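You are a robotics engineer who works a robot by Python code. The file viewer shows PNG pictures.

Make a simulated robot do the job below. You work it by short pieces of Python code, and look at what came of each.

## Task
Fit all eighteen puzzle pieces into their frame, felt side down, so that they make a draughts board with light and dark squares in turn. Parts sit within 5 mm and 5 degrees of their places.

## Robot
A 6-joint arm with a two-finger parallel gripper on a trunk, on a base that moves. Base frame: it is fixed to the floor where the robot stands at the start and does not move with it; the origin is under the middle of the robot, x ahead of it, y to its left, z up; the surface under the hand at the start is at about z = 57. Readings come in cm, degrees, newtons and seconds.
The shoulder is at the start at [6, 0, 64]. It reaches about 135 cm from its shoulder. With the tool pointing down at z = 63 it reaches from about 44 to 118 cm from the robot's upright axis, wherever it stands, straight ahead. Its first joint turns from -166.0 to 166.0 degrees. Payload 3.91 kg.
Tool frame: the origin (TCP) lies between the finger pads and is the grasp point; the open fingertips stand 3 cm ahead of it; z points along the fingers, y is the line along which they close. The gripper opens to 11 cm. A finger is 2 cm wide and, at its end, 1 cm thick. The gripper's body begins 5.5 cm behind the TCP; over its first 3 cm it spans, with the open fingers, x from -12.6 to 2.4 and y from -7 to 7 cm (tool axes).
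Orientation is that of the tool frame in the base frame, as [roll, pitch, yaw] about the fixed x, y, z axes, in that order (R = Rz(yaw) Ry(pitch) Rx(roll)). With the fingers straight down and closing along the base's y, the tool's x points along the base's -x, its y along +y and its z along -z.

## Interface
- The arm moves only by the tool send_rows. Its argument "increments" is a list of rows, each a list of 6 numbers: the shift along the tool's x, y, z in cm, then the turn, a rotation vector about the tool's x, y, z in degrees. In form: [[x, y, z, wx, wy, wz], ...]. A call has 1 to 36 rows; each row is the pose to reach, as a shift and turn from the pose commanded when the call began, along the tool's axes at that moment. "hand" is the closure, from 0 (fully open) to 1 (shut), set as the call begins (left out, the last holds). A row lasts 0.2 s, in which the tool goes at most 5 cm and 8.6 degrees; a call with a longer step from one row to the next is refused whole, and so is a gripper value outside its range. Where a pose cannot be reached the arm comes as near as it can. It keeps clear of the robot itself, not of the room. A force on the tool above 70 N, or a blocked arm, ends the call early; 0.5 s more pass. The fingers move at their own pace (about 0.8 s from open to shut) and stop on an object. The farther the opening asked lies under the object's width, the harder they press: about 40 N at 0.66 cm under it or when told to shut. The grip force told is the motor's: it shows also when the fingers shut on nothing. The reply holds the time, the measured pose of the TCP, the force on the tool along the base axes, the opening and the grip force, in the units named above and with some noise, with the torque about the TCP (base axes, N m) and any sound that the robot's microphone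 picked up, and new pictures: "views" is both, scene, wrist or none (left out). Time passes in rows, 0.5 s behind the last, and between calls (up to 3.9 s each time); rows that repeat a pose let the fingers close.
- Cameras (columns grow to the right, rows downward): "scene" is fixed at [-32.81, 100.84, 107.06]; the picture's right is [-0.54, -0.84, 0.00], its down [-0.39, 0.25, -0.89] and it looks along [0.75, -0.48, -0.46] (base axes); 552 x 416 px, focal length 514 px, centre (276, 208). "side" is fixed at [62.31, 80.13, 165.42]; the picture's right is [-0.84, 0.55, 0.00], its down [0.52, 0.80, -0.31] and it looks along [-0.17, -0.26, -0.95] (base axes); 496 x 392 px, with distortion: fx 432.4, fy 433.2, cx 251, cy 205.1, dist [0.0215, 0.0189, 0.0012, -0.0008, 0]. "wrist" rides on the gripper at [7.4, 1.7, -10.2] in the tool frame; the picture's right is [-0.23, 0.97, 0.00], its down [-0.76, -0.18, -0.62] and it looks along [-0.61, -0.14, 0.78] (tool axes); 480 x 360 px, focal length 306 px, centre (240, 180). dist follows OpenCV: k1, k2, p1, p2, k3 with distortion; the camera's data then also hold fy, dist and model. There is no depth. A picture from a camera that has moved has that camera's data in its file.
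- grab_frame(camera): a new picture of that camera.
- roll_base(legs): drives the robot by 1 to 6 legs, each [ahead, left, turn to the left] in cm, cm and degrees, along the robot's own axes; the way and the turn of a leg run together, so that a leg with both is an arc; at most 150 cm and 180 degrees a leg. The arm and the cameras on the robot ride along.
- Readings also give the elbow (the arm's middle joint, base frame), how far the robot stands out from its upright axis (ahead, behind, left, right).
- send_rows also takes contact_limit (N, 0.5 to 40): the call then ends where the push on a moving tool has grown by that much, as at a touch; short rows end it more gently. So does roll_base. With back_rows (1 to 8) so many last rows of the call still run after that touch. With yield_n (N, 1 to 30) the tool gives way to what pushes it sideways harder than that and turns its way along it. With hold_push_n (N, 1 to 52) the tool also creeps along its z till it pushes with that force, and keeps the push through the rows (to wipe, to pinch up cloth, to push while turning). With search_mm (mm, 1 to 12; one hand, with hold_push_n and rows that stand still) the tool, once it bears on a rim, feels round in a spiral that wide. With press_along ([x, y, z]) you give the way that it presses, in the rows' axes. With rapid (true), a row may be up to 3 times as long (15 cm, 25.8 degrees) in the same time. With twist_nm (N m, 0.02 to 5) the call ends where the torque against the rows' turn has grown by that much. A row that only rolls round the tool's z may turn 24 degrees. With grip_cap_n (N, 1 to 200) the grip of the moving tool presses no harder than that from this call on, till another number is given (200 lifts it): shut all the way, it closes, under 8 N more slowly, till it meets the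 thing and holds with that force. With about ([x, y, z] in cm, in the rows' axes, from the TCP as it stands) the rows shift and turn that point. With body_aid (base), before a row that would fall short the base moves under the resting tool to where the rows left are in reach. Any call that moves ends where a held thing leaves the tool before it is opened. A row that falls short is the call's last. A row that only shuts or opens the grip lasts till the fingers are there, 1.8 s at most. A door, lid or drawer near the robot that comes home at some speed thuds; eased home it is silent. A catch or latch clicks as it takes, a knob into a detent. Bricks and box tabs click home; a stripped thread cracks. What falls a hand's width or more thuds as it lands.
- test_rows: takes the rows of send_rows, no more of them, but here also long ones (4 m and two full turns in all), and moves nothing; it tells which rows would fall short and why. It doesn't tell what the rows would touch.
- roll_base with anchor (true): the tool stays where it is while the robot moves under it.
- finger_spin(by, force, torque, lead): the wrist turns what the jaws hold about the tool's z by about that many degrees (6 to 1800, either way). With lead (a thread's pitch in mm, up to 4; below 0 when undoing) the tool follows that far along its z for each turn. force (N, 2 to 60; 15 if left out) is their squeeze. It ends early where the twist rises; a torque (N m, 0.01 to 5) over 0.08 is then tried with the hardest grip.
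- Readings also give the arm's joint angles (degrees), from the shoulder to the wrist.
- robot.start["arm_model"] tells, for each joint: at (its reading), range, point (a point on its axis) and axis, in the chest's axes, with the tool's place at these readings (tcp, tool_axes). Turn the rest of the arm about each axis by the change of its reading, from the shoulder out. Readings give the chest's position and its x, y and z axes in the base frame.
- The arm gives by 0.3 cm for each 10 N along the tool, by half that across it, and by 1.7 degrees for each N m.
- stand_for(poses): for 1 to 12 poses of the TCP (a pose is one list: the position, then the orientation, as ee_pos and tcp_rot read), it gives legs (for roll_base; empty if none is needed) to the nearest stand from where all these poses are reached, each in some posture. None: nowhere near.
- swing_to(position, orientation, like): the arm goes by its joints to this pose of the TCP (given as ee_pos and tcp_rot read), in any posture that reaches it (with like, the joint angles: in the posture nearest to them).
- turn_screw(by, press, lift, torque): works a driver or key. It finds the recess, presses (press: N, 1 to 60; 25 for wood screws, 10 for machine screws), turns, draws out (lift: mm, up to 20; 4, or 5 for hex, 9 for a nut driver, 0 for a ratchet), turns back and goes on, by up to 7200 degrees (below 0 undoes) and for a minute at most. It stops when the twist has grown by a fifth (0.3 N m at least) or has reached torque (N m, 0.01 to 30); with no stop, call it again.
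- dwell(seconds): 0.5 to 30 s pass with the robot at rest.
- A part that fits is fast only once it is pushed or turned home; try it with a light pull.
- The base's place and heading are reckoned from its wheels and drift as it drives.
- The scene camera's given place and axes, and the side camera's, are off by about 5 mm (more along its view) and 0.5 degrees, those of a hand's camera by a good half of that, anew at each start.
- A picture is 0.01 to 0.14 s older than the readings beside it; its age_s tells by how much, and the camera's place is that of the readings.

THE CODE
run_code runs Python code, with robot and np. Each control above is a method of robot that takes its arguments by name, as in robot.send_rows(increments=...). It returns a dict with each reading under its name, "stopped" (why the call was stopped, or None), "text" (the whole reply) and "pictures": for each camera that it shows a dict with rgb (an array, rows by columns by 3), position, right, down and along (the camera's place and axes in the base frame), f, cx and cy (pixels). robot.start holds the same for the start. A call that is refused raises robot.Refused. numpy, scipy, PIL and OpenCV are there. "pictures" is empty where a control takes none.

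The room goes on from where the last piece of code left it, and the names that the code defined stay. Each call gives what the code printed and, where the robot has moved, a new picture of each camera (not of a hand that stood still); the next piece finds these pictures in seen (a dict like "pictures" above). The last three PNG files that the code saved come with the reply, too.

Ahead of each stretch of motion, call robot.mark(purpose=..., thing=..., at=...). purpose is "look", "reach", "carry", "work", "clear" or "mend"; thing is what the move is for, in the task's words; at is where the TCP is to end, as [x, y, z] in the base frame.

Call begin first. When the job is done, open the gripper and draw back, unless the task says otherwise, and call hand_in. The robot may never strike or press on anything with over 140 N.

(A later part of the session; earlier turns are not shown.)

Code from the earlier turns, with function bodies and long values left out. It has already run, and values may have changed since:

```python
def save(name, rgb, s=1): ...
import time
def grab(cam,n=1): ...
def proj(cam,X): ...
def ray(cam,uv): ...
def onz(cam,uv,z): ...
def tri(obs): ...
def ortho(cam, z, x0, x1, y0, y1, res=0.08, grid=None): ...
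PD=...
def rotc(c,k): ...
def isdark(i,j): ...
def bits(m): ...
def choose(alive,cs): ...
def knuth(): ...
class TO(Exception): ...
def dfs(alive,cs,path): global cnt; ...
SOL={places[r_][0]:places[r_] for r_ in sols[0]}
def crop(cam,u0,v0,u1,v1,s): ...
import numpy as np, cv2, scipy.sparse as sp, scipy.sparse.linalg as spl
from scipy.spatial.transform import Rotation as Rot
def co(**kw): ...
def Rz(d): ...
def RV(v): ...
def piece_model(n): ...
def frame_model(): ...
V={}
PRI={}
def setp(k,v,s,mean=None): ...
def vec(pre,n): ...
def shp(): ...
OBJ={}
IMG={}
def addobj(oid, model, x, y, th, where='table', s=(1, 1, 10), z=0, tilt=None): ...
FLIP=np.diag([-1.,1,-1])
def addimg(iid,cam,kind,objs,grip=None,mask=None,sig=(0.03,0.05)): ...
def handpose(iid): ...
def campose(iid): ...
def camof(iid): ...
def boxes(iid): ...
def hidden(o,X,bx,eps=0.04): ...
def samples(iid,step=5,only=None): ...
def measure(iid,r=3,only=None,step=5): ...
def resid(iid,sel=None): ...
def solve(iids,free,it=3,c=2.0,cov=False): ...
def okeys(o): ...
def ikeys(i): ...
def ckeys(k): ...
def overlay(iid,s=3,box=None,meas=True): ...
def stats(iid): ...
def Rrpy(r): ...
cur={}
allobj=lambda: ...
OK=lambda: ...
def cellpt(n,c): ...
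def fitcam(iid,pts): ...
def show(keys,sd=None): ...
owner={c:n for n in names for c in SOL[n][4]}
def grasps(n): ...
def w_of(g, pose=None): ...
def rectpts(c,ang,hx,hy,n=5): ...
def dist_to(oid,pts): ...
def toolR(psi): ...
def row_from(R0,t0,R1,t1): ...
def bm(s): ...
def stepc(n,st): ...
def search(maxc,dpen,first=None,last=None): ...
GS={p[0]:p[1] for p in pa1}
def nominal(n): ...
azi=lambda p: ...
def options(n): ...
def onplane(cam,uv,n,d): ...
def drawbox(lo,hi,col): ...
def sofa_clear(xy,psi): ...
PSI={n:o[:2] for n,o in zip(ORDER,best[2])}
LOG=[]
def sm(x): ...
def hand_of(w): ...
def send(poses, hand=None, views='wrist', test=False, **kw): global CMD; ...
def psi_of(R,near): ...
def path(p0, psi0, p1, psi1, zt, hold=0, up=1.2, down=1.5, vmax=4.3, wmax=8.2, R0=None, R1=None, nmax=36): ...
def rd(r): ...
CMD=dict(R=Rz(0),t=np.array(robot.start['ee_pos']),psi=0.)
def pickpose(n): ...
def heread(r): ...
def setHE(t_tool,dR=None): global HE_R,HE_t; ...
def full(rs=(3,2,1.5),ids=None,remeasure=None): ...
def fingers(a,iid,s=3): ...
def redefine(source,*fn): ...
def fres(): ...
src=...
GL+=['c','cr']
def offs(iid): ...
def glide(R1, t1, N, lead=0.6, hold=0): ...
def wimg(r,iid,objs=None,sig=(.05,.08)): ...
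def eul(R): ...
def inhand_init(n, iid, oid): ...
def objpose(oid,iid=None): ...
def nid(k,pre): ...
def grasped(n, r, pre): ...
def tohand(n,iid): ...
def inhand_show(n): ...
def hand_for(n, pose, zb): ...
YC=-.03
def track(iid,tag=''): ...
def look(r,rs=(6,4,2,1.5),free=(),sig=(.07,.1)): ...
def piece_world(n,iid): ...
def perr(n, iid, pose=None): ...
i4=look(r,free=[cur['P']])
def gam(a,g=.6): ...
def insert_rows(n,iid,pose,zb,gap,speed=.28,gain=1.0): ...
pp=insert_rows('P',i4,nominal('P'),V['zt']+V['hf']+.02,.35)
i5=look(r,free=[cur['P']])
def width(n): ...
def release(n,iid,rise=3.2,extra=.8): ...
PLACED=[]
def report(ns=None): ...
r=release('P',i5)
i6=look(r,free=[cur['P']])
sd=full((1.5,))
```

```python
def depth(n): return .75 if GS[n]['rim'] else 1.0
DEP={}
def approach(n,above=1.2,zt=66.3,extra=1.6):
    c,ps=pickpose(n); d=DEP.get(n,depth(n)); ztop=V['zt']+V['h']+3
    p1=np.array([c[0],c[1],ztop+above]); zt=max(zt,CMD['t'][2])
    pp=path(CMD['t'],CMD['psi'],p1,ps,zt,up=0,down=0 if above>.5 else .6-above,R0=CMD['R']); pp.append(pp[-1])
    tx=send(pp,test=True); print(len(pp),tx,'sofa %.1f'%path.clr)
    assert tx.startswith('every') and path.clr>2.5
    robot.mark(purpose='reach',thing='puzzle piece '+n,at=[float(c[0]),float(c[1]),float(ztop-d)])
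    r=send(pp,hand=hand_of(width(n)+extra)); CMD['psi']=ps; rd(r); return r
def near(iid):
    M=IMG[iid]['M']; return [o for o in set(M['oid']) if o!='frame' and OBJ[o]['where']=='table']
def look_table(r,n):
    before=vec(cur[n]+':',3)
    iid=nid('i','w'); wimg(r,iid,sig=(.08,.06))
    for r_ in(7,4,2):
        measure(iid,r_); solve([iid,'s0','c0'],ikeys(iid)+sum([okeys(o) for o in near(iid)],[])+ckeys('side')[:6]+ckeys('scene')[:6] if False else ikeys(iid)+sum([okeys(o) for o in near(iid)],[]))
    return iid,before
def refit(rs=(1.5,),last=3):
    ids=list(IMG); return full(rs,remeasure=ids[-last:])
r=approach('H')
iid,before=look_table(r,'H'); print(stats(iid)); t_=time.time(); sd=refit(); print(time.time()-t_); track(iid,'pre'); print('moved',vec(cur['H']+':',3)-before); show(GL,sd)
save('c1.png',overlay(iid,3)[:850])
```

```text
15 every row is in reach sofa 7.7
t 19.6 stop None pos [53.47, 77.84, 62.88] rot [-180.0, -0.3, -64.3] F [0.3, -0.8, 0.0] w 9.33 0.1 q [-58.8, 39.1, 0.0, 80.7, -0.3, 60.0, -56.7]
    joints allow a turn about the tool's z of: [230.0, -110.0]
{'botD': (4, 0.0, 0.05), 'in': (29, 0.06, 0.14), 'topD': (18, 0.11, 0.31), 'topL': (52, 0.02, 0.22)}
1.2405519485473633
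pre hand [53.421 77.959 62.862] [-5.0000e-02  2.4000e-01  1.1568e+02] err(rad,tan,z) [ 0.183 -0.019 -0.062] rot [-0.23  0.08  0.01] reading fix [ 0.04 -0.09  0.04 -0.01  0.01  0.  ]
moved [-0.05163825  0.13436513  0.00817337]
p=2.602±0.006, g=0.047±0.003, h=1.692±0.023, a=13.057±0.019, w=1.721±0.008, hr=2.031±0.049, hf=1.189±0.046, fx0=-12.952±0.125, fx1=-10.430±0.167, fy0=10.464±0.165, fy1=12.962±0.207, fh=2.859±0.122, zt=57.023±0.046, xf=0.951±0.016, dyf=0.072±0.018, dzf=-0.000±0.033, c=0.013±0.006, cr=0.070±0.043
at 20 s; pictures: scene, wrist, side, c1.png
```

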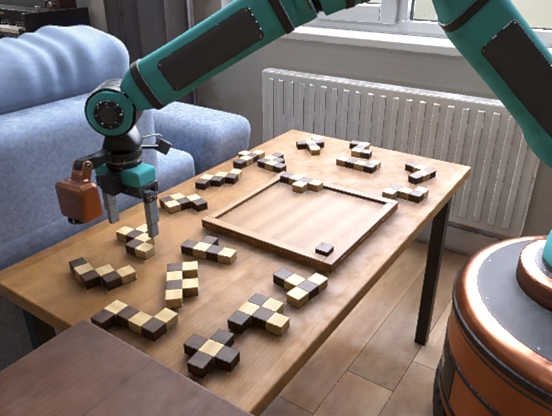

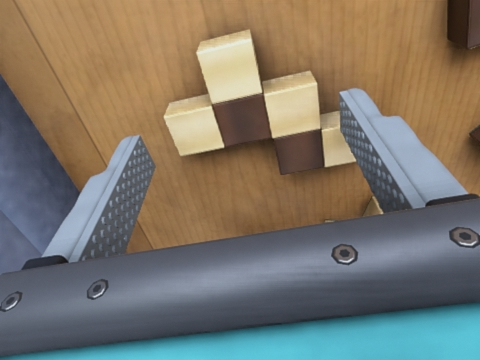

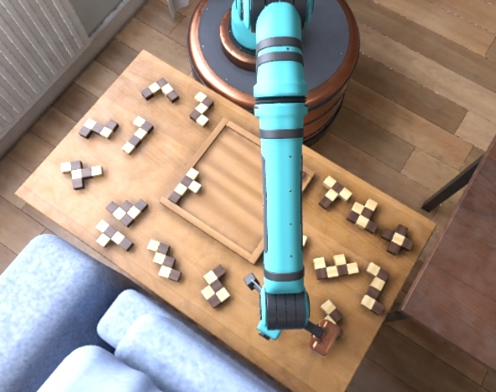

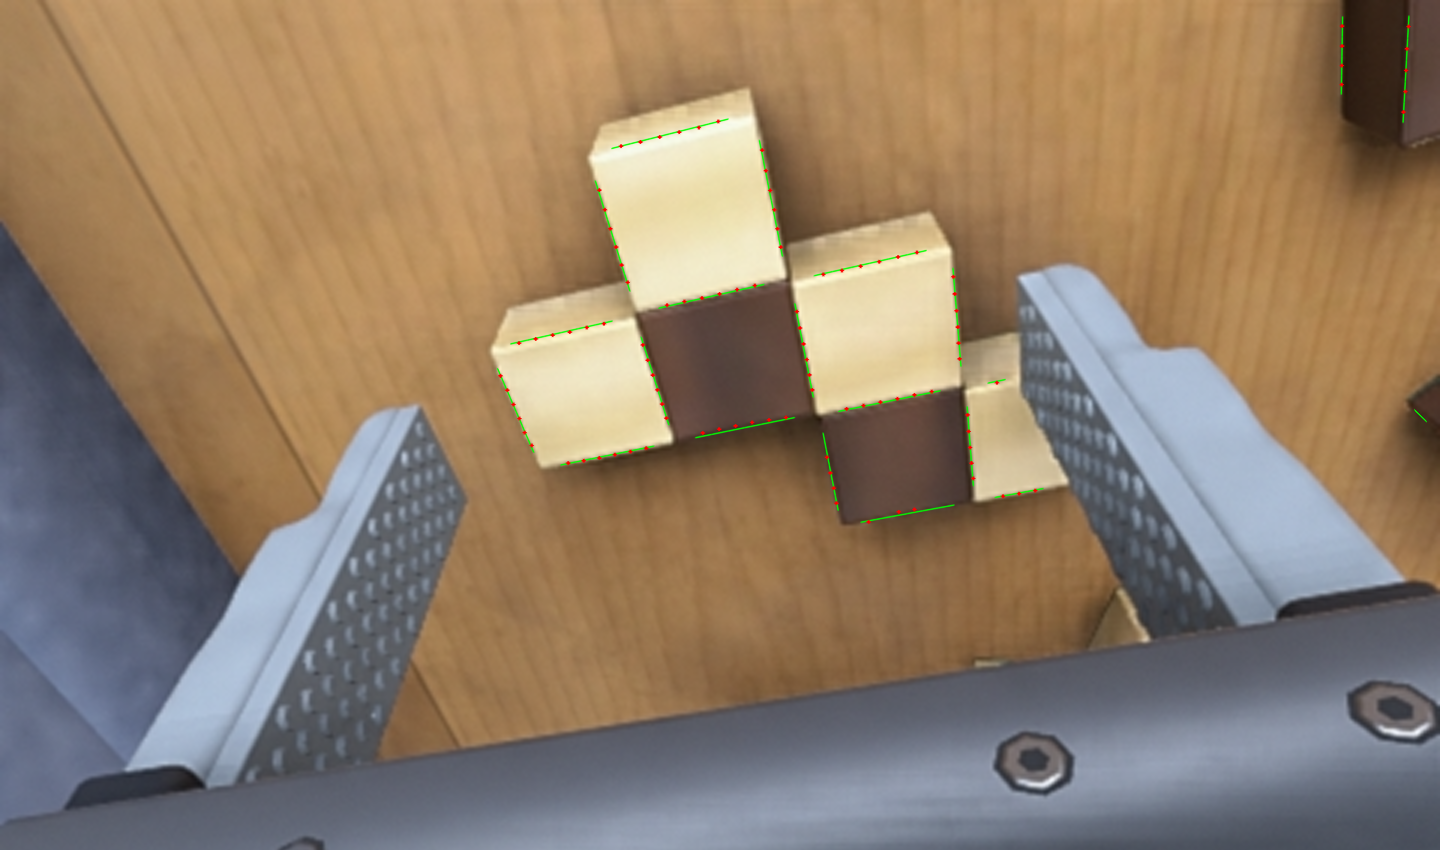

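```python
def look(r,rs=(6,4,2,1.5),free=(),sig=(.08,.06),like=None):
    iid=nid('i','w'); wimg(r,iid,sig=sig)
    if like is not None:   # start from the last fitted pose plus the commanded step
        R,t=like; im=IMG[iid]; d=np.r_[t-im['tH'],np.zeros(3)]
        for k,v in zip(ikeys(iid),d): V[k]=float(v)
    for r_ in rs: measure(iid,r_); look.sd=solve([iid],ikeys(iid)+sum([okeys(o) for o in free],[]),cov=True)
    return iid
def predict(iid,c0):
    R,t=handpose(iid); return CMD['R']@c0[0].T@R, t+CMD['t']-c0[1]
def cmd(): return CMD['R'].copy(),CMD['t'].copy()
def grasped(n,r,like):
    q,an=w_of(GS[n]); RH,tH=like; R,t=objpose(cur[n]); c=RH.T@(R@q+t-tH); c[1]=YC; c=RH@c+tH
    ps=psi_of(RH,0); th=V[cur[n]+':2']; th=ps+90*round((th-ps)/90); t=c-Rz(th)@q
    oid=nid('o',n); addobj(oid,n,t[0],t[1],th,s=(.2,.2,1)); cur[n]=oid
    iid=look(r,free=[oid],like=like); tohand(n,iid); return iid
def grip(n,iid):
    c,ps=pickpose(n); dR,dt=offs(iid); tgt=np.array([c[0],c[1],V['zt']+V['h']-DEP.get(n,depth(n))+3]); c0=cmd()
    r=send(glide(dR@Rz(ps),tgt+dt,4,lead=.5),views='none'); CMD['psi']=ps; rd(r)
    assert r['stopped'] is None and abs(r['ft_force'][2])<3
    r=send([cmd()]*2,hand=hand_of(width(n)-.8)); rd(r)
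    i=grasped(n,r,predict(iid,c0)); track(i,'grip'); print(stats(i)); return i
YC=-.01
ig=grip('H',iid)
save('c1.png',overlay(ig,3)[:850])
```

```text
t 20.9 stop None pos [53.37, 77.8, 60.66] rot [179.7, 0.2, -64.4] F [0.7, -0.8, -0.4] w 9.33 0.2 q [-58.7, 40.0, 0.0, 81.6, 0.3, 58.2, -57.2]
    joints allow a turn about the tool's z of: [230.0, -110.0]
t 22.0 stop None pos [53.23, 77.69, 60.68] rot [179.9, 0.5, -64.4] F [-0.3, 0.8, -0.1] w 7.61 39.1 q [-58.7, 39.8, 0.0, 81.9, 0.4, 57.8, -57.2]
    mean force: [0.28, 0.12, -0.02]
    joints allow a turn about the tool's z of: [230.0, -110.0]
in hand: xy [ 0.038 -0.013] depth 1.026 yaw 0.07 tilt [-0.05  0.34]
grip hand [53.217 77.91  60.689] [ 5.000e-02 -3.400e-01  1.157e+02] err(rad,tan,z) [ 0.125  0.005 -0.088] rot [ 0.09 -0.06  0.03] reading fix [-0.02 -0.02  0.04 -0.02  0.02 -0.  ]
{'botD': (5, -0.23, 0.23), 'in': (28, 0.1, 0.12), 'topD': (15, -0.41, 0.48), 'topL': (36, 0.04, 0.18)}
at 22 s; pictures: scene, wrist, side, c1.png
```

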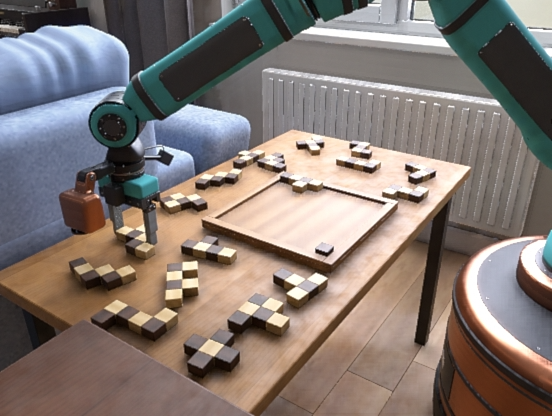

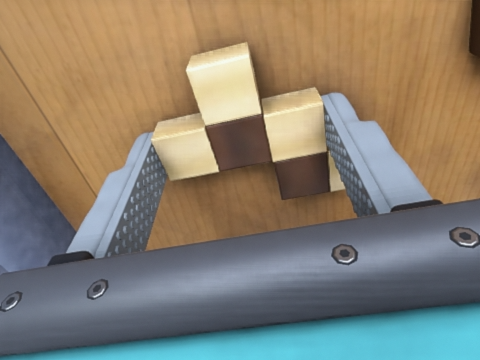

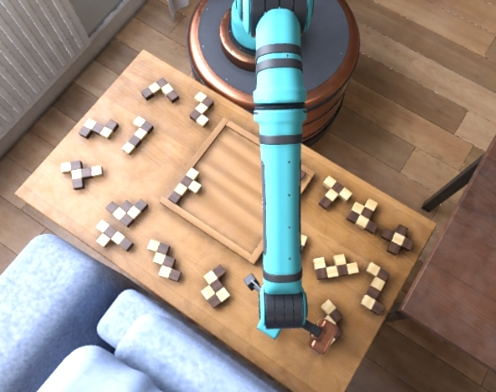

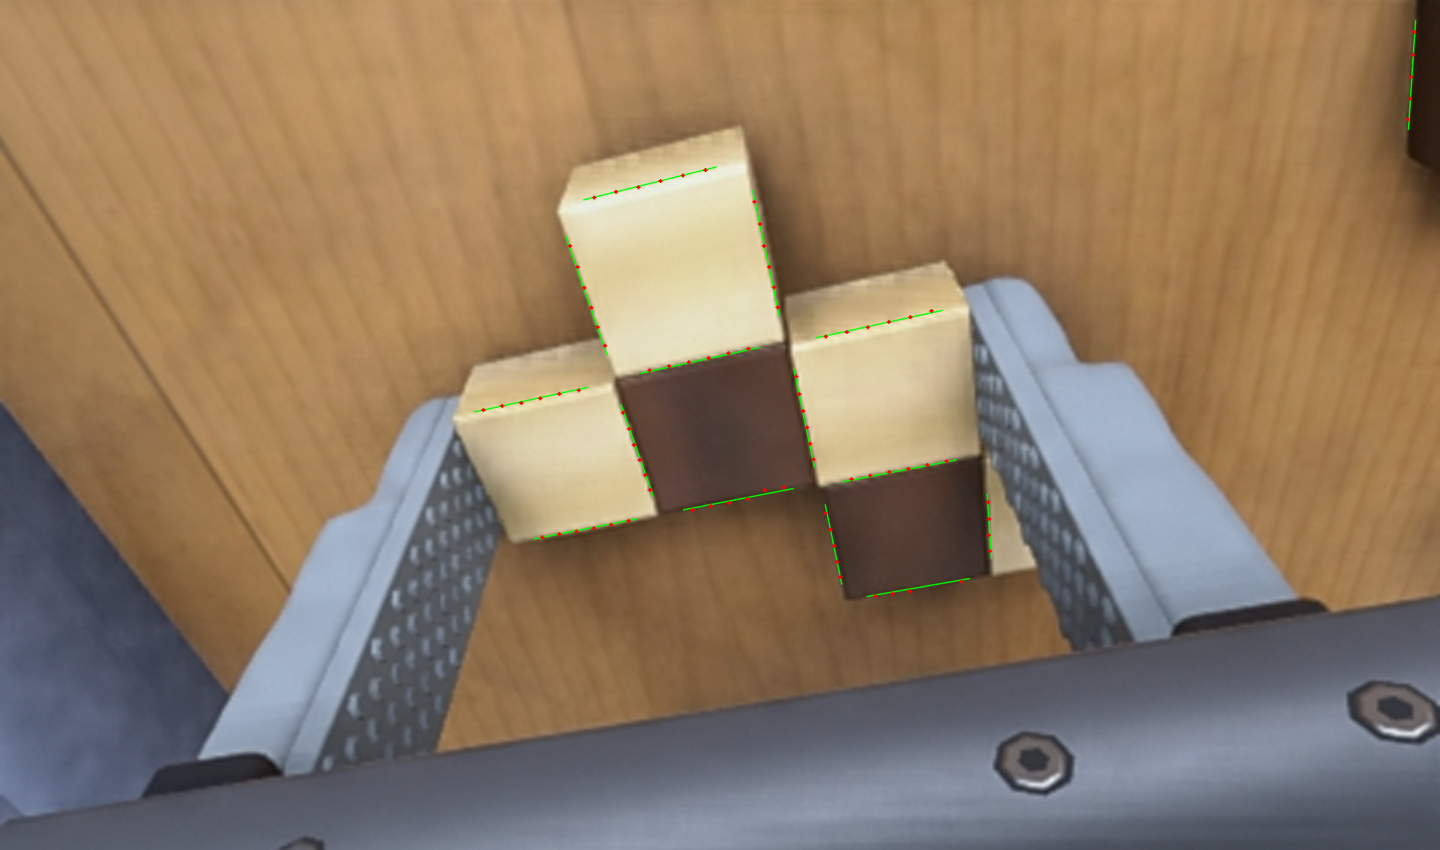

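```python
def contacts(n):
    # mating faces of piece n: (board point on the cell border, direction, neighbour)
    cc=set(SOL[n][4]); o=[]
    for a,b in cc:
        for d in[(1,0),(-1,0),(0,1),(0,-1)]:
            nb=(a+d[0],b+d[1])
            if nb in cc: continue
            for s in(-.48,.48): o.append((np.array([a-4.5+d[0]*.5-d[1]*s,b-4.5+d[1]*.5+d[0]*s]),np.array(d,float),owner.get(nb,'W')))
    return o
def mid_b(n): return (np.mean(SOL[n][4],0)-4.5)
def disp(n,e,pt):  # displacement (frame axes) of board point pt for error e=(du,dv,deg) of piece n
    r=(pt-mid_b(n))*V['p']; return e[:2]+np.radians(e[2])*np.array([-r[1],r[0]])
def err3(n,iid=None): e,er=perr(n,iid); return np.array([e[0],e[1],er[2]])
def gaps(n,e,E=None):
    E=E or {m:err3(m) for m in PLACED if m!=n}; o=[]
    for pt,d,m in contacts(n):
        g=(V['a']-5*V['p']+V['g']) if m=='W' else 2*V['g']
        g-=disp(n,e,pt)@d
        if m in E: g+=disp(m,E[m],pt)@d
        o.append((g,m,m in E or m in'W#',tuple(int(x) for x in d)))
    return o
from scipy.optimize import minimize
def target(n,wf=.5):
    E={m:err3(m) for m in PLACED if m!=n} or {'-':None}
    def f(x):
        e=x*[.1,.1,1]; return sum((1 if pl else wf)*np.exp(-g/.025) for g,m,pl,d in gaps(n,e,E))+.3*(x[0]**2+x[1]**2+x[2]**2)
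    e=minimize(f,np.zeros(3),method='Nelder-Mead',options=dict(xatol=1e-3,fatol=1e-5,initial_simplex=np.vstack([np.zeros(3),.2*np.eye(3)]))).x*[.1,.1,1]
    return e
def pose_of(n,e):
    p=nominal(n); m=np.r_[np.mean(PD[n][3],0)*V['p'],0]; c=Rz(p[2])@m+[p[0],p[1],0]+Rz(V['frame:2'])@[e[0],e[1],0]; t=c-Rz(p[2]+e[2])@m
    return np.array([t[0],t[1],p[2]+e[2]])
def showgaps(n,e,tag=''):
    G_=gaps(n,e); s=''
    for d,nm in[((1,0),'+u'),((-1,0),'-u'),((0,1),'+v'),((0,-1),'-v')]:
        x=[(g,m) for g,m,pl,dd in G_ if pl and dd==d]
        if x: s+=' %s %.2f(%s)'%(nm,min(x)[0]*10,min(x)[1])
    print(tag,'err mm %+.2f %+.2f %+.2f° gaps:'%(e[0]*10,e[1]*10,e[2])+s)
def ztop_around(n):
    ms={m for _,_,m in contacts(n)}
    return V['zt']+(V['hf']+V['h'] if any(m in PLACED or m=='#' for m in ms) else V['hr'])
BIAS=np.array([.11,-.02,-.03])
def carry(n,gap=.35,zt=None):
    e=target(n); showgaps(n,e,'target')
    RH,tH=hand_for(n,pose_of(n,e),ztop_around(n)+gap); pe=psi_of(RH,PSI[n][1]); at=tH.copy(); at[2]-=ztop_around(n)+gap-V['zt']-V['hf']
    tH=tH-Rz(azi(tH))@BIAS; zt=zt or max(66.3,tH[2]+1.8)
    pp=path(CMD['t'],CMD['psi'],tH,pe,zt,up=2.2,down=1.0,R0=CMD['R'],R1=RH); pp.append(pp[-1])
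    tx=send(pp,test=True); print(len(pp),tx,'sofa %.1f'%path.clr)
    assert tx.startswith('every') and path.clr>2.5
    robot.mark(purpose='carry',thing='puzzle piece '+n,at=[float(x) for x in at])
    r=send(pp); CMD['psi']=pe; rd(r)
    return seeheld(n,r,'hover',like=(CMD['R'],CMD['t']+Rz(azi(tH))@BIAS))
def seeheld(n,r,tag,like=None):
    iid=look(r,free=[cur[n]],like=like); track(iid,tag); inhand_show(n); print(stats(iid)); e,er=perr(n,iid)
    showgaps(n,err3(n,iid),'now z %.2f tilt %s'%(e[2],er[:2].round(2))); save('c1.png',overlay(iid,3)[:850]); return iid
ih=carry('H')
```

```text
target err mm +0.08 -0.05 +0.06° gaps: +u 0.84(W) -u 0.70(P) -v 1.15(P)
30 would fall short: row 26, 27, 28, 29, 30 (row 26: joint 6 at its end (1 is at the shoulder); short by 0.4 cm and 78.0 degrees; another posture of the arm reaches the last pose; with body_aid the robot looks for a place from which the rows are in reach) sofa 6.7
Traceback (most recent call last):
  File "code31", line 56, in <module>
    ih=carry('H')
  File "code31", line 49, in carry
    assert tx.startswith('every') and path.clr>2.5
           ^^^^^^^^^^^^^^^^^^^^^^^^^^^^^^^^^^^^^^^
AssertionError
at 22 s; pictures: scene, wrist, side
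```

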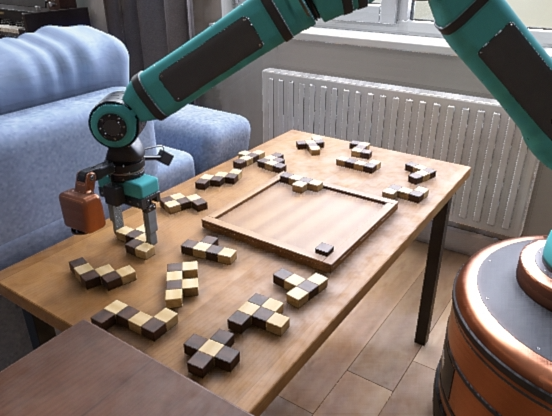

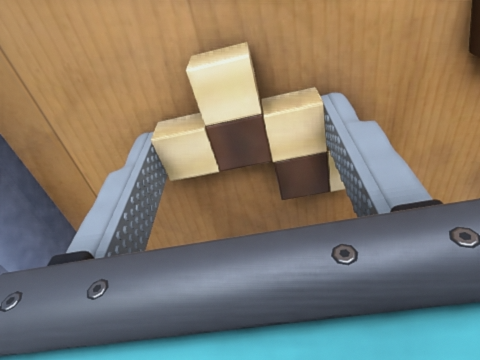

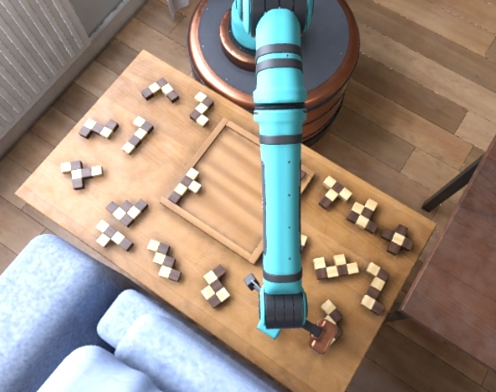

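```python
def send(poses,hand=None,views='wrist',test=False,**kw):
    R0,t0=CMD['R']@FLIP,CMD['t']; rows=[]; prev=np.zeros(3)
    for R,t in poses:
        x=np.array(row_from(R0,t0,R@FLIP,t)); v=x[3:]; a=np.linalg.norm(v)
        if a>90:
            alt=v*(a-360)/a
            if np.linalg.norm(alt-prev)<np.linalg.norm(v-prev): v=alt
        prev=v; rows.append([float(y) for y in np.r_[x[:3],v]])
    if test: return robot.test_rows(increments=rows)['text']
    a=dict(increments=rows,views=views,**kw)
    if hand is not None: a['hand']=hand
    r=robot.send_rows(**a); CMD['R'],CMD['t']=poses[-1][0],np.array(poses[-1][1],float); LOG.append(r)
    return r
ih=carry('H')
```

```text
target err mm +0.08 -0.05 +0.06° gaps: +u 0.84(W) -u 0.70(P) -v 1.15(P)
30 every row is in reach sofa 6.7
t 28.4 stop None pos [51.69, 42.06, 63.93] rot [180.0, 0.2, 112.4] F [0.1, 0.8, -0.9] w 7.61 39.7 q [-42.7, 15.1, 0.0, 119.9, -0.4, 44.8, 110.5]
    joints allow a turn about the tool's z of: [60.0, -280.0]
hover hand [51.77  42.104 63.88 ] [  0.13  -0.26 -67.41] err(rad,tan,z) [ 0.099 -0.041 -0.07 ] rot [ 0.05 -0.1  -0.09] reading fix [ 0.04  0.07 -0.05  0.03 -0.04 -0.04]
in hand: xy [ 0.056 -0.007] depth 1.033 yaw 0.01 tilt [-0.25  0.58]
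{'in': (41, 0.14, 0.14), 'rimI': (14, 0.33, 0.33), 'rimIb': (14, -0.21, 0.21), 'rimO': (22, 0.25, 0.25), 'topD': (24, 0.04, 0.15), 'topL': (59, -0.02, 0.15)}
now z 2.00 tilt [0.32 0.12] err mm +0.11 -0.40 -0.10° gaps: +u 0.85(W) -u 0.64(P) -v 0.66(P)
at 28 s; pictures: scene, wrist, side, c1.png
```

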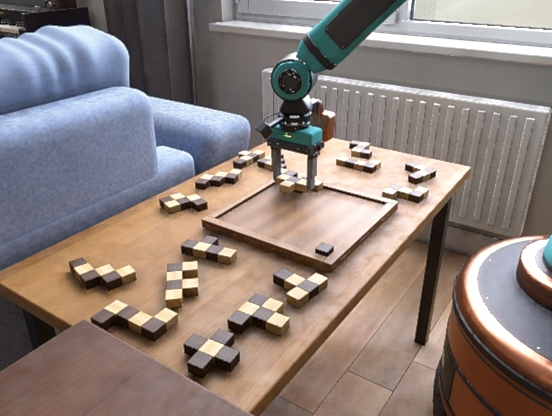

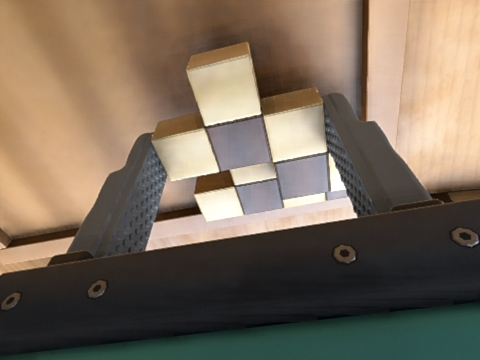

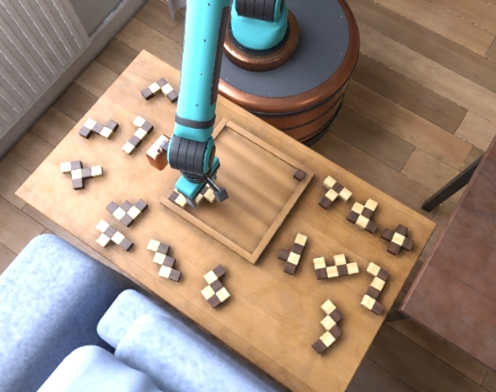

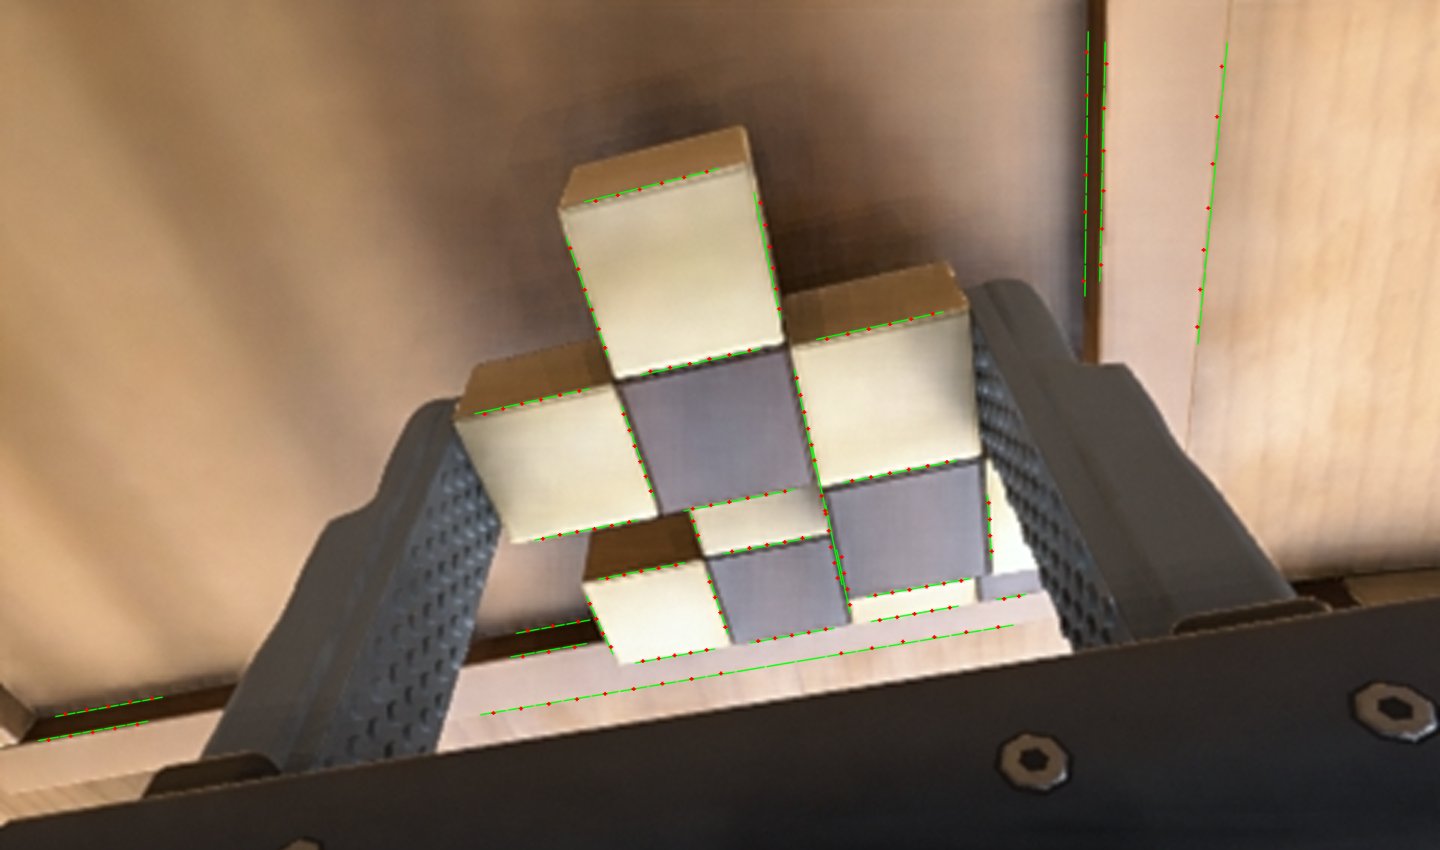

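```python
for i in IMG:
    if IMG[i]['kind']=='wrist':
        for k in ikeys(i): PRI[k]=(0,.075 if int(k[-1])<3 else .05)
def insert_rows(n,iid,pose,zb,gap,speed=.35,tilt=0.):
    Rm,tm=handpose(iid); R,t=objpose(cur[n],iid); m=np.r_[np.mean(PD[n][3],0)*V['p'],0]
    rv=Rot.from_matrix(Rz(pose[2])@R.T).as_rotvec(); rv[:2]*=tilt; dR=Rot.from_rotvec(rv).as_matrix()
    d=(Rz(pose[2])@m+[pose[0],pose[1],zb])-(dR@(R@m+t-tm)+tm)
    R0,t0=CMD['R'],CMD['t']; o=[]
    print('correction',(Rz(-V['frame:2'])@d).round(3),np.degrees(rv).round(2))
    H=-d[2]; g0=min(gap*.6,H); zs=[g0*.45,g0]; m=int(np.ceil((H-g0)/speed-1e-6))
    if m>0:
        m+=1; wts=np.ones(m); wts[-1]=.5; wts[0]=.5; zs+=list(g0+(H-g0)*np.cumsum(wts)/wts.sum())
    for i,z in enumerate(zs):
        s=[.7,1][min(i,1)]; o.append((Rot.from_rotvec(rv*s).as_matrix()@R0,t0+[d[0]*s,d[1]*s,-z]))
    return o+[o[-1]]
def insert(n,iid,zb=.06,e=None,tilt=0.):
    e=target(n) if e is None else e; showgaps(n,e,'target'); gap=perr(n,iid)[0][2]+V['zt']+V['hf']-ztop_around(n); c0=cmd()
    pp=insert_rows(n,iid,pose_of(n,e),V['zt']+V['hf']+zb,max(gap,.05),tilt=tilt)
    r=send(pp,contact_limit=4); rd(r)
    return seeheld(n,r,'down',like=predict(iid,c0) if r['stopped'] is None else None)
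sd=refit(); show(GL,sd); show(okeys('frame')[:3],sd); report(); inhand_show('H'); showgaps('H',err3('H',ih))
idn=insert('H',ih)
```

```text
p=2.602±0.005, g=0.047±0.003, h=1.693±0.021, a=13.062±0.020, w=1.718±0.008, hr=2.038±0.048, hf=1.194±0.030, fx0=-12.949±0.125, fx1=-10.428±0.167, fy0=10.465±0.166, fy1=12.962±0.208, fh=2.860±0.122, zt=56.996±0.039, xf=0.951±0.016, dyf=0.070±0.017, dzf=-0.008±0.031, c=0.008±0.005, cr=0.068±0.043
frame:0=43.243±0.033, frame:1=45.565±0.029, frame:2=22.699±0.081
P +0.40 -0.40 +0.22° (mm)
in hand: xy [ 0.049 -0.008] depth 1.030 yaw -0.04 tilt [-0.24  0.71]
 err mm +0.11 -0.18 -0.13° gaps: +u 0.88(W) -u 0.59(P) -v 0.82(P)
target err mm +0.09 -0.04 +0.06° gaps: +u 0.83(W) -u 0.69(P) -v 1.14(P)
correction [-0.003  0.01  -1.966] [-0.   -0.    0.19]
t 30.6 stop None pos [51.77, 42.18, 61.87] rot [180.0, 0.2, 113.1] F [-0.9, 0.2, -0.7] w 7.61 39.4 q [-42.7, 16.4, 0.0, 120.5, -0.4, 42.9, 110.0]
    joints allow a turn about the tool's z of: [60.0, -280.0]
down hand [51.785 42.142 61.947] [ 2.00e-02 -1.90e-01 -6.69e+01] err(rad,tan,z) [ 0.135 -0.034 -0.038] rot [ 0.15 -0.02  0.23] reading fix [ 0.04  0.07 -0.05 -0.01  0.    0.03]
in hand: xy [ 0.061 -0.009] depth 1.030 yaw 0.05 tilt [-0.09  0.13]
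{'in': (43, 0.19, 0.19), 'rimI': (8, 0.42, 0.42), 'rimIb': (11, 0.05, 0.19), 'rimO': (7, 0.71, 0.71), 'topD': (17, -0.85, 0.86), 'topL': (67, 0.02, 0.19)}
now z 0.09 tilt [-0.06  0.07] err mm +0.47 -0.07 +0.46° gaps: +u 0.22(W) -u 1.20(P) -v 1.15(P)
at 31 s; pictures: scene, wrist, side, c1.png
```

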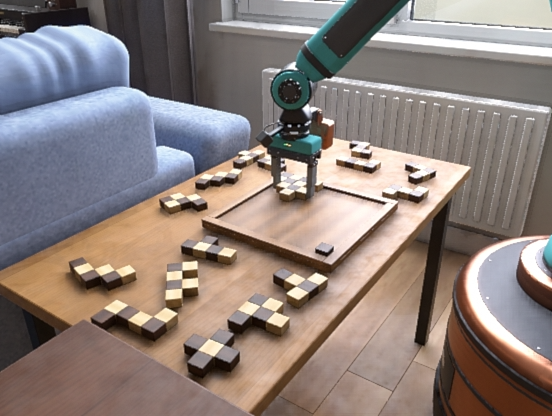

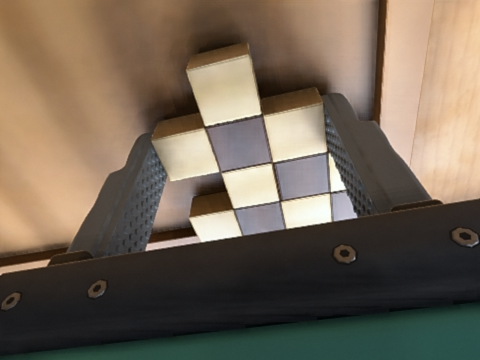

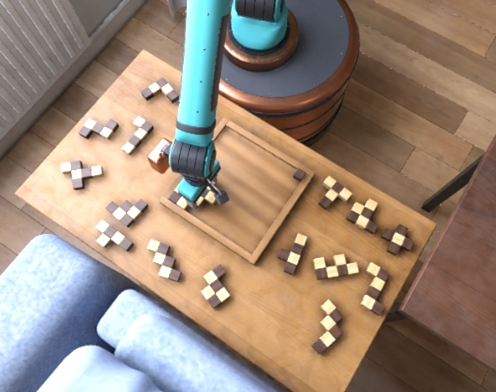

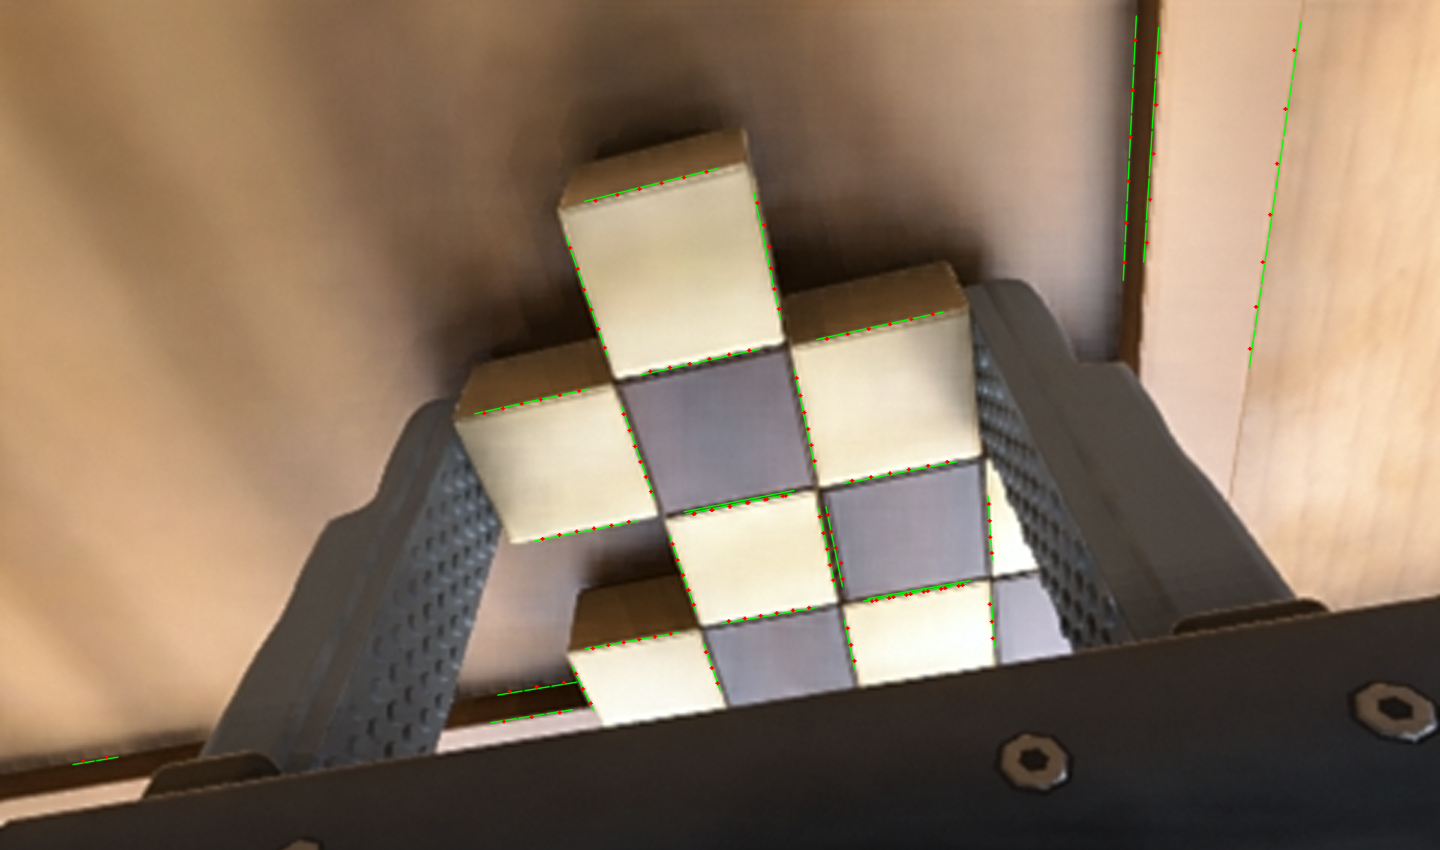

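```python
src=src.replace("    S['m']=S['uv']+d[:,None]*S['nv']",
"""    # drop samples with another, stronger model edge running close beside them
    rank=np.array([{'in':5,'topL':4,'rimI':3,'topD':2,'rimO':1}.get(t,0) for t in ty]); tl=np.linalg.norm(S['tv'],axis=1)
    Dv=S['uv'][None]-S['uv'][:,None]; dn=abs((Dv*S['nv'][:,None]).sum(2)); dt_=abs(Dv[...,0]*S['nv'][:,None,1]-Dv[...,1]*S['nv'][:,None,0])
    par=abs(S['nv']@S['nv'].T)>.95; other=(S['oid'][None]!=S['oid'][:,None])
    close=par&other&(dn<max(3.5,r*.8) if im['kind']=='wrist' else dn<1.8)&(dt_<(tl[None]+tl[:,None])*1.5+1)
    ok&=~(close&(rank[None]>=rank[:,None])).any(1)
    S['m']=S['uv']+d[:,None]*S['nv']""")
redefine(src,'measure'); open('vis.py','w').write(src)
sd=full((2,1.5)); show(GL,sd); show(okeys('frame')[:3],sd); report(); inhand_show('H'); showgaps('H',err3('H',ih),'hover'); showgaps('H',err3('H',idn),'down'); print(perr('H',idn)); print(stats(idn))
save('c1.png',crop(IMG[idn]['cam'],200,140,360,240,9))
```

```text
p=2.603±0.005, g=0.047±0.003, h=1.690±0.021, a=13.061±0.020, w=1.713±0.007, hr=2.038±0.048, hf=1.200±0.026, fx0=-12.948±0.125, fx1=-10.428±0.167, fy0=10.465±0.166, fy1=12.961±0.207, fh=2.858±0.122, zt=57.003±0.036, xf=0.952±0.016, dyf=0.071±0.017, dzf=-0.011±0.030, c=0.004±0.005, cr=0.069±0.043
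frame:0=43.246±0.032, frame:1=45.550±0.029, frame:2=22.687±0.081
P +0.35 -0.16 +0.22° (mm)
in hand: xy [ 0.045 -0.005] depth 1.030 yaw -0.02 tilt [-0.24  0.72]
hover err mm +0.08 +0.11 -0.09° gaps: +u 0.88(W) -u 0.65(P) -v 0.92(P)
down err mm +0.40 +0.40 +0.39° gaps: +u 0.31(W) -u 1.18(P) -v 1.41(P)
(array([0.04049102, 0.03979908, 0.08811448]), array([0.52892074, 0.2264861 , 0.39394764]))
{'in': (43, 0.1, 0.13), 'rimI': (8, 0.33, 0.33), 'rimIb': (11, -0.13, 0.13), 'rimO': (7, 0.63, 0.63), 'topL': (67, -0.05, 0.18)}
at 31 s; pictures: c1.png
```

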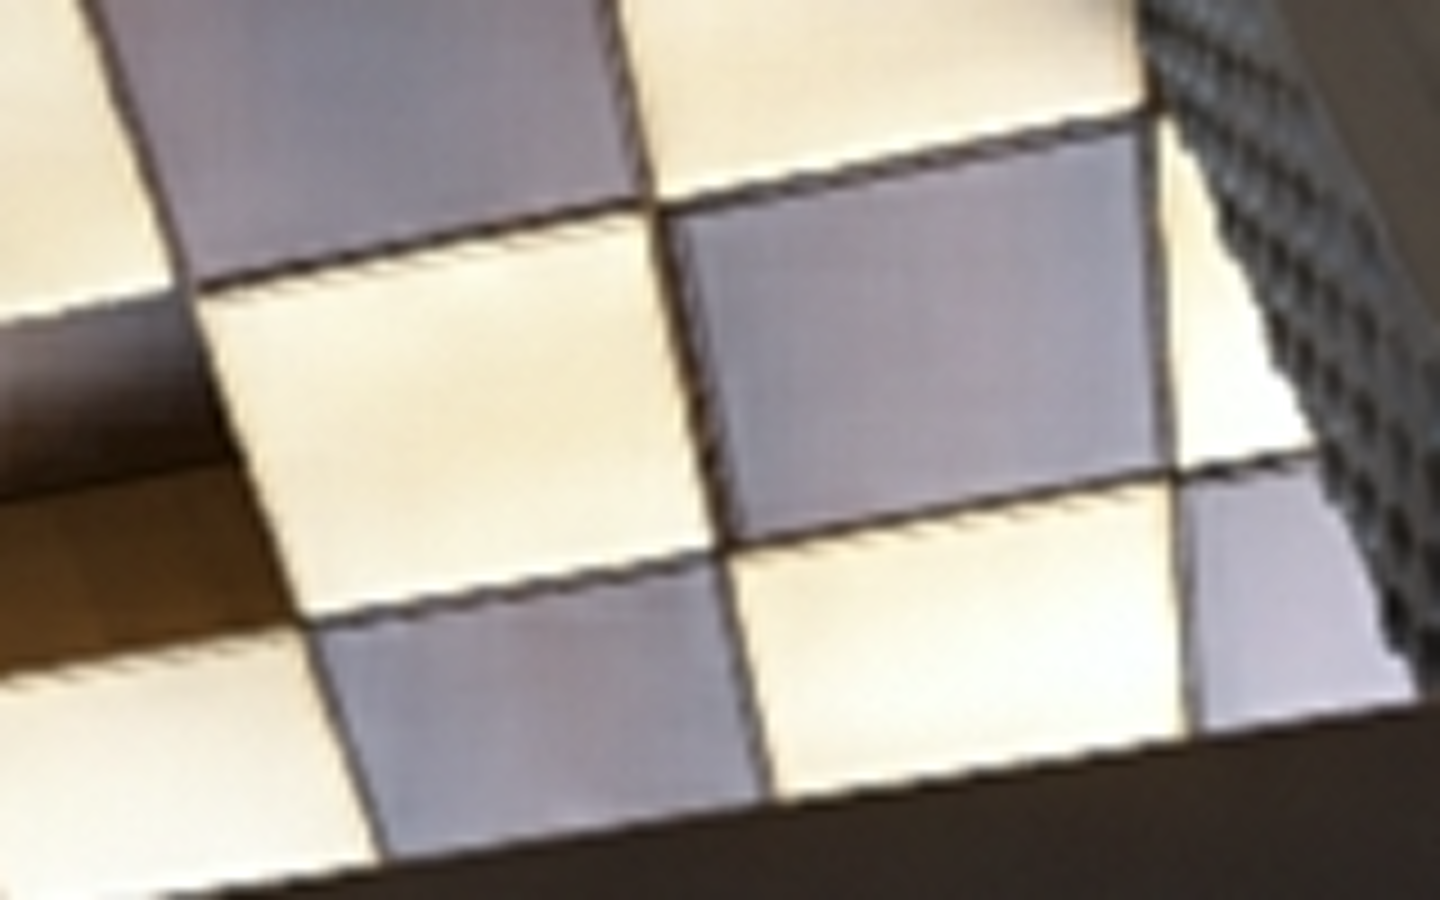

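```python
def nudge(n,iid,e=None,zb=.03,gain=(1,1,.8)):
    e=target(n) if e is None else e; e0=err3(n,iid); e=e0+(e-e0)*np.array(gain); c0=cmd(); pose=pose_of(n,e)
    Rm,tm=handpose(iid); R,t=objpose(cur[n],iid); m=np.r_[np.mean(PD[n][3],0)*V['p'],0]
    a=np.degrees(Rot.from_matrix(Rz(pose[2])@R.T).as_rotvec())[2]; dR=Rz(a)
    d=(Rz(pose[2])@m+[pose[0],pose[1],V['zt']+V['hf']+zb])-(dR@(R@m+t-tm)+tm); print('nudge',(Rz(-V['frame:2'])@d).round(3),round(a,2))
    r=send([(dR@c0[0],c0[1]+d)]*2,contact_limit=4); rd(r)
    return seeheld(n,r,'nudge',like=predict(iid,c0) if r['stopped'] is None else None)
idn2=nudge('H',idn)
```

```text
nudge [-0.032 -0.032 -0.058] -0.25
t 31.2 stop None pos [51.65, 42.09, 61.92] rot [180.0, 0.3, 112.7] F [-0.3, -0.1, 0.3] w 7.61 39.3 q [-42.8, 16.4, 0.0, 120.6, -0.5, 42.9, 110.6]
    joints allow a turn about the tool's z of: [60.0, -280.0]
nudge hand [51.721 42.135 61.888] [ -0.07  -0.24 -67.41] err(rad,tan,z) [ 0.124  0.024 -0.039] rot [ 0.14  0.09 -0.03] reading fix [ 0.05  0.09  0.04 -0.   -0.02  0.01]
in hand: xy [ 0.049 -0.007] depth 1.027 yaw 0.03 tilt [-0.16  0.61]
{'in': (43, 0.07, 0.1), 'rimI': (7, 0.51, 0.51), 'rimIb': (10, -0.11, 0.11), 'rimO': (8, 0.79, 0.79), 'topL': (67, -0.03, 0.12)}
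now z 0.01 tilt [0.37 0.24] err mm -0.22 +0.35 -0.07° gaps: +u 1.18(W) -u 0.36(P) -v 1.18(P)
at 31 s; pictures: scene, wrist, side, c1.png
```

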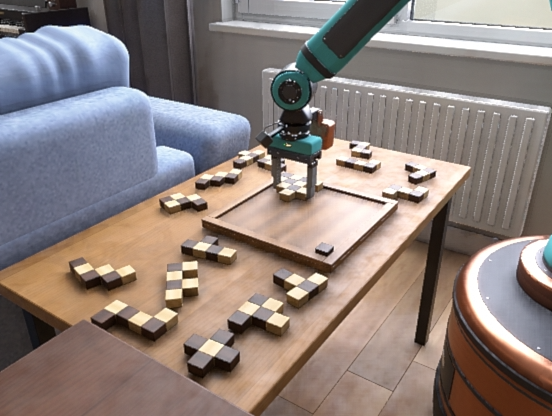

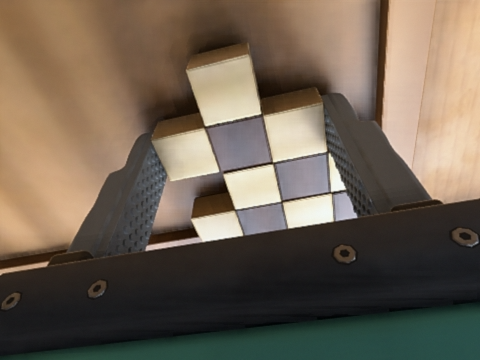

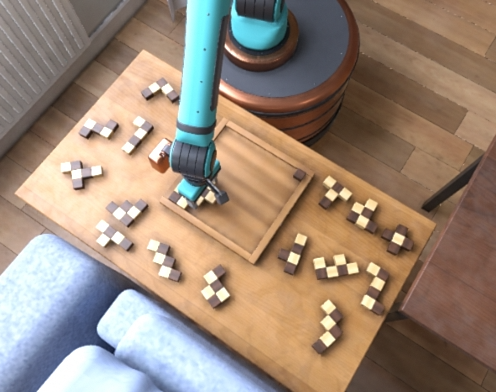

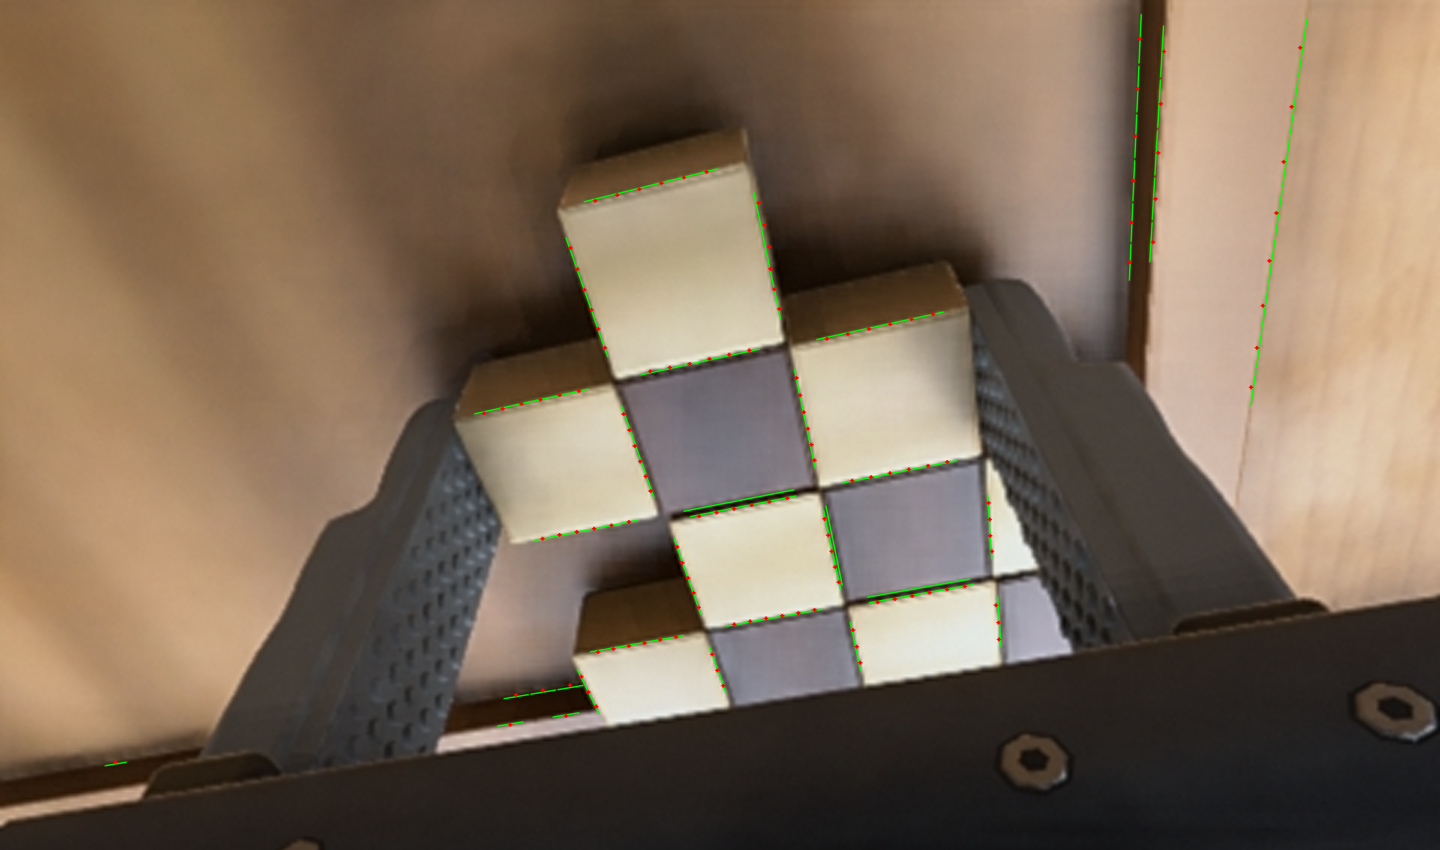

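```python
def tohand(n,iid):
    q,an=w_of(GS[n]); RH,tH=handpose(iid); R,t=objpose(cur[n]); Rl=RH.T@R; dep=(RH.T@(R@q+t-tH))[2]+V['h']+3
    org=q+[0,0,V['h']-dep/2]; c=RH.T@(R@org+t-tH); th=np.degrees(np.arctan2(Rl[1,0],Rl[0,0])); tl=np.degrees(Rot.from_matrix(Rl@Rz(-th)).as_rotvec())
    oid=nid('o',n); addobj(oid,n,c[0],c[1],th,where='tool',s=(.03,.02,.2),z=c[2]); OBJ[oid]['org']=org
    setp(oid+':3',c[2],.012); setp(oid+':4',tl[0],.15); setp(oid+':5',tl[1],.15+.2*GS[n]['ox']); cur[n]=oid; inhand_show(n)
def letgo(n,iid):
    c0=cmd(); r=release(n,iid); i=look(r,free=[cur[n]],like=predict(iid,c0)); track(i,'up'); print(stats(i))
    sd=refit(); report(); save('c2.png',overlay(i,3)[:850]); return i
def goto(n):
    r=approach(n); iid,before=look_table(r,n); print(stats(iid)); sd=refit(); track(iid,'pre'); print('moved',(vec(cur[n]+':',3)-before).round(2))
    save('c1.png',overlay(iid,3)[:850]); return iid
iu=letgo('H',idn2)
assert abs(err3('H')[:2]).max()<.1
ip=goto('L')
```

```text
t 33.3 stop None pos [51.69, 42.05, 64.99] rot [180.0, 0.3, 112.7] F [0.0, 1.0, 0.2] w 8.5 0.0 q [-42.7, 14.3, 0.0, 119.5, -0.5, 46.1, 110.5]
    joints allow a turn about the tool's z of: [60.0, -280.0]
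up hand [51.713 42.013 65.05 ] [  0.09  -0.37 -67.38] err(rad,tan,z) [ 0.036 -0.061 -0.076] rot [-0.04 -0.02 -0.  ] reading fix [ 0.04 -0.07  0.1  -0.04  0.03  0.03]
{'in': (46, 0.04, 0.07), 'rimI': (15, -0.03, 0.19), 'rimIb': (16, -0.46, 0.46), 'rimO': (26, 0.25, 0.31), 'topD': (8, 0.06, 0.06), 'topL': (90, -0.05, 0.14)}
P +0.23 -0.10 +0.27° | H -0.24 +0.16 -0.15° (mm)
9 every row is in reach sofa 16.7
t 35.2 stop None pos [69.7, 36.49, 62.87] rot [-179.7, -0.1, 107.3] F [0.9, 0.6, 0.3] w 9.3 0.0 q [-29.9, 24.4, 0.0, 106.5, 0.1, 49.1, 102.4]
    joints allow a turn about the tool's z of: [70.0, -270.0]
{'botD': (2, 0.68, 0.68), 'in': (51, 0.09, 0.13), 'rimI': (2, -0.45, 0.45), 'rimO': (12, -0.09, 0.09), 'rimOb': (1, 1.27, 1.27), 'topD': (58, 0.05, 0.1), 'topL': (35, -0.05, 0.11)}
pre hand [69.552 36.495 62.882] [-2.300e-01  6.000e-02 -7.265e+01] err(rad,tan,z) [ 0.034 -0.038 -0.002] rot [0.11 0.21 0.26] reading fix [ 0.   -0.01  0.07 -0.01  0.01 -0.  ]
moved [-0.01  0.03 -0.31]
at 35 s; pictures: scene, wrist, side, c2.png, c1.png
```

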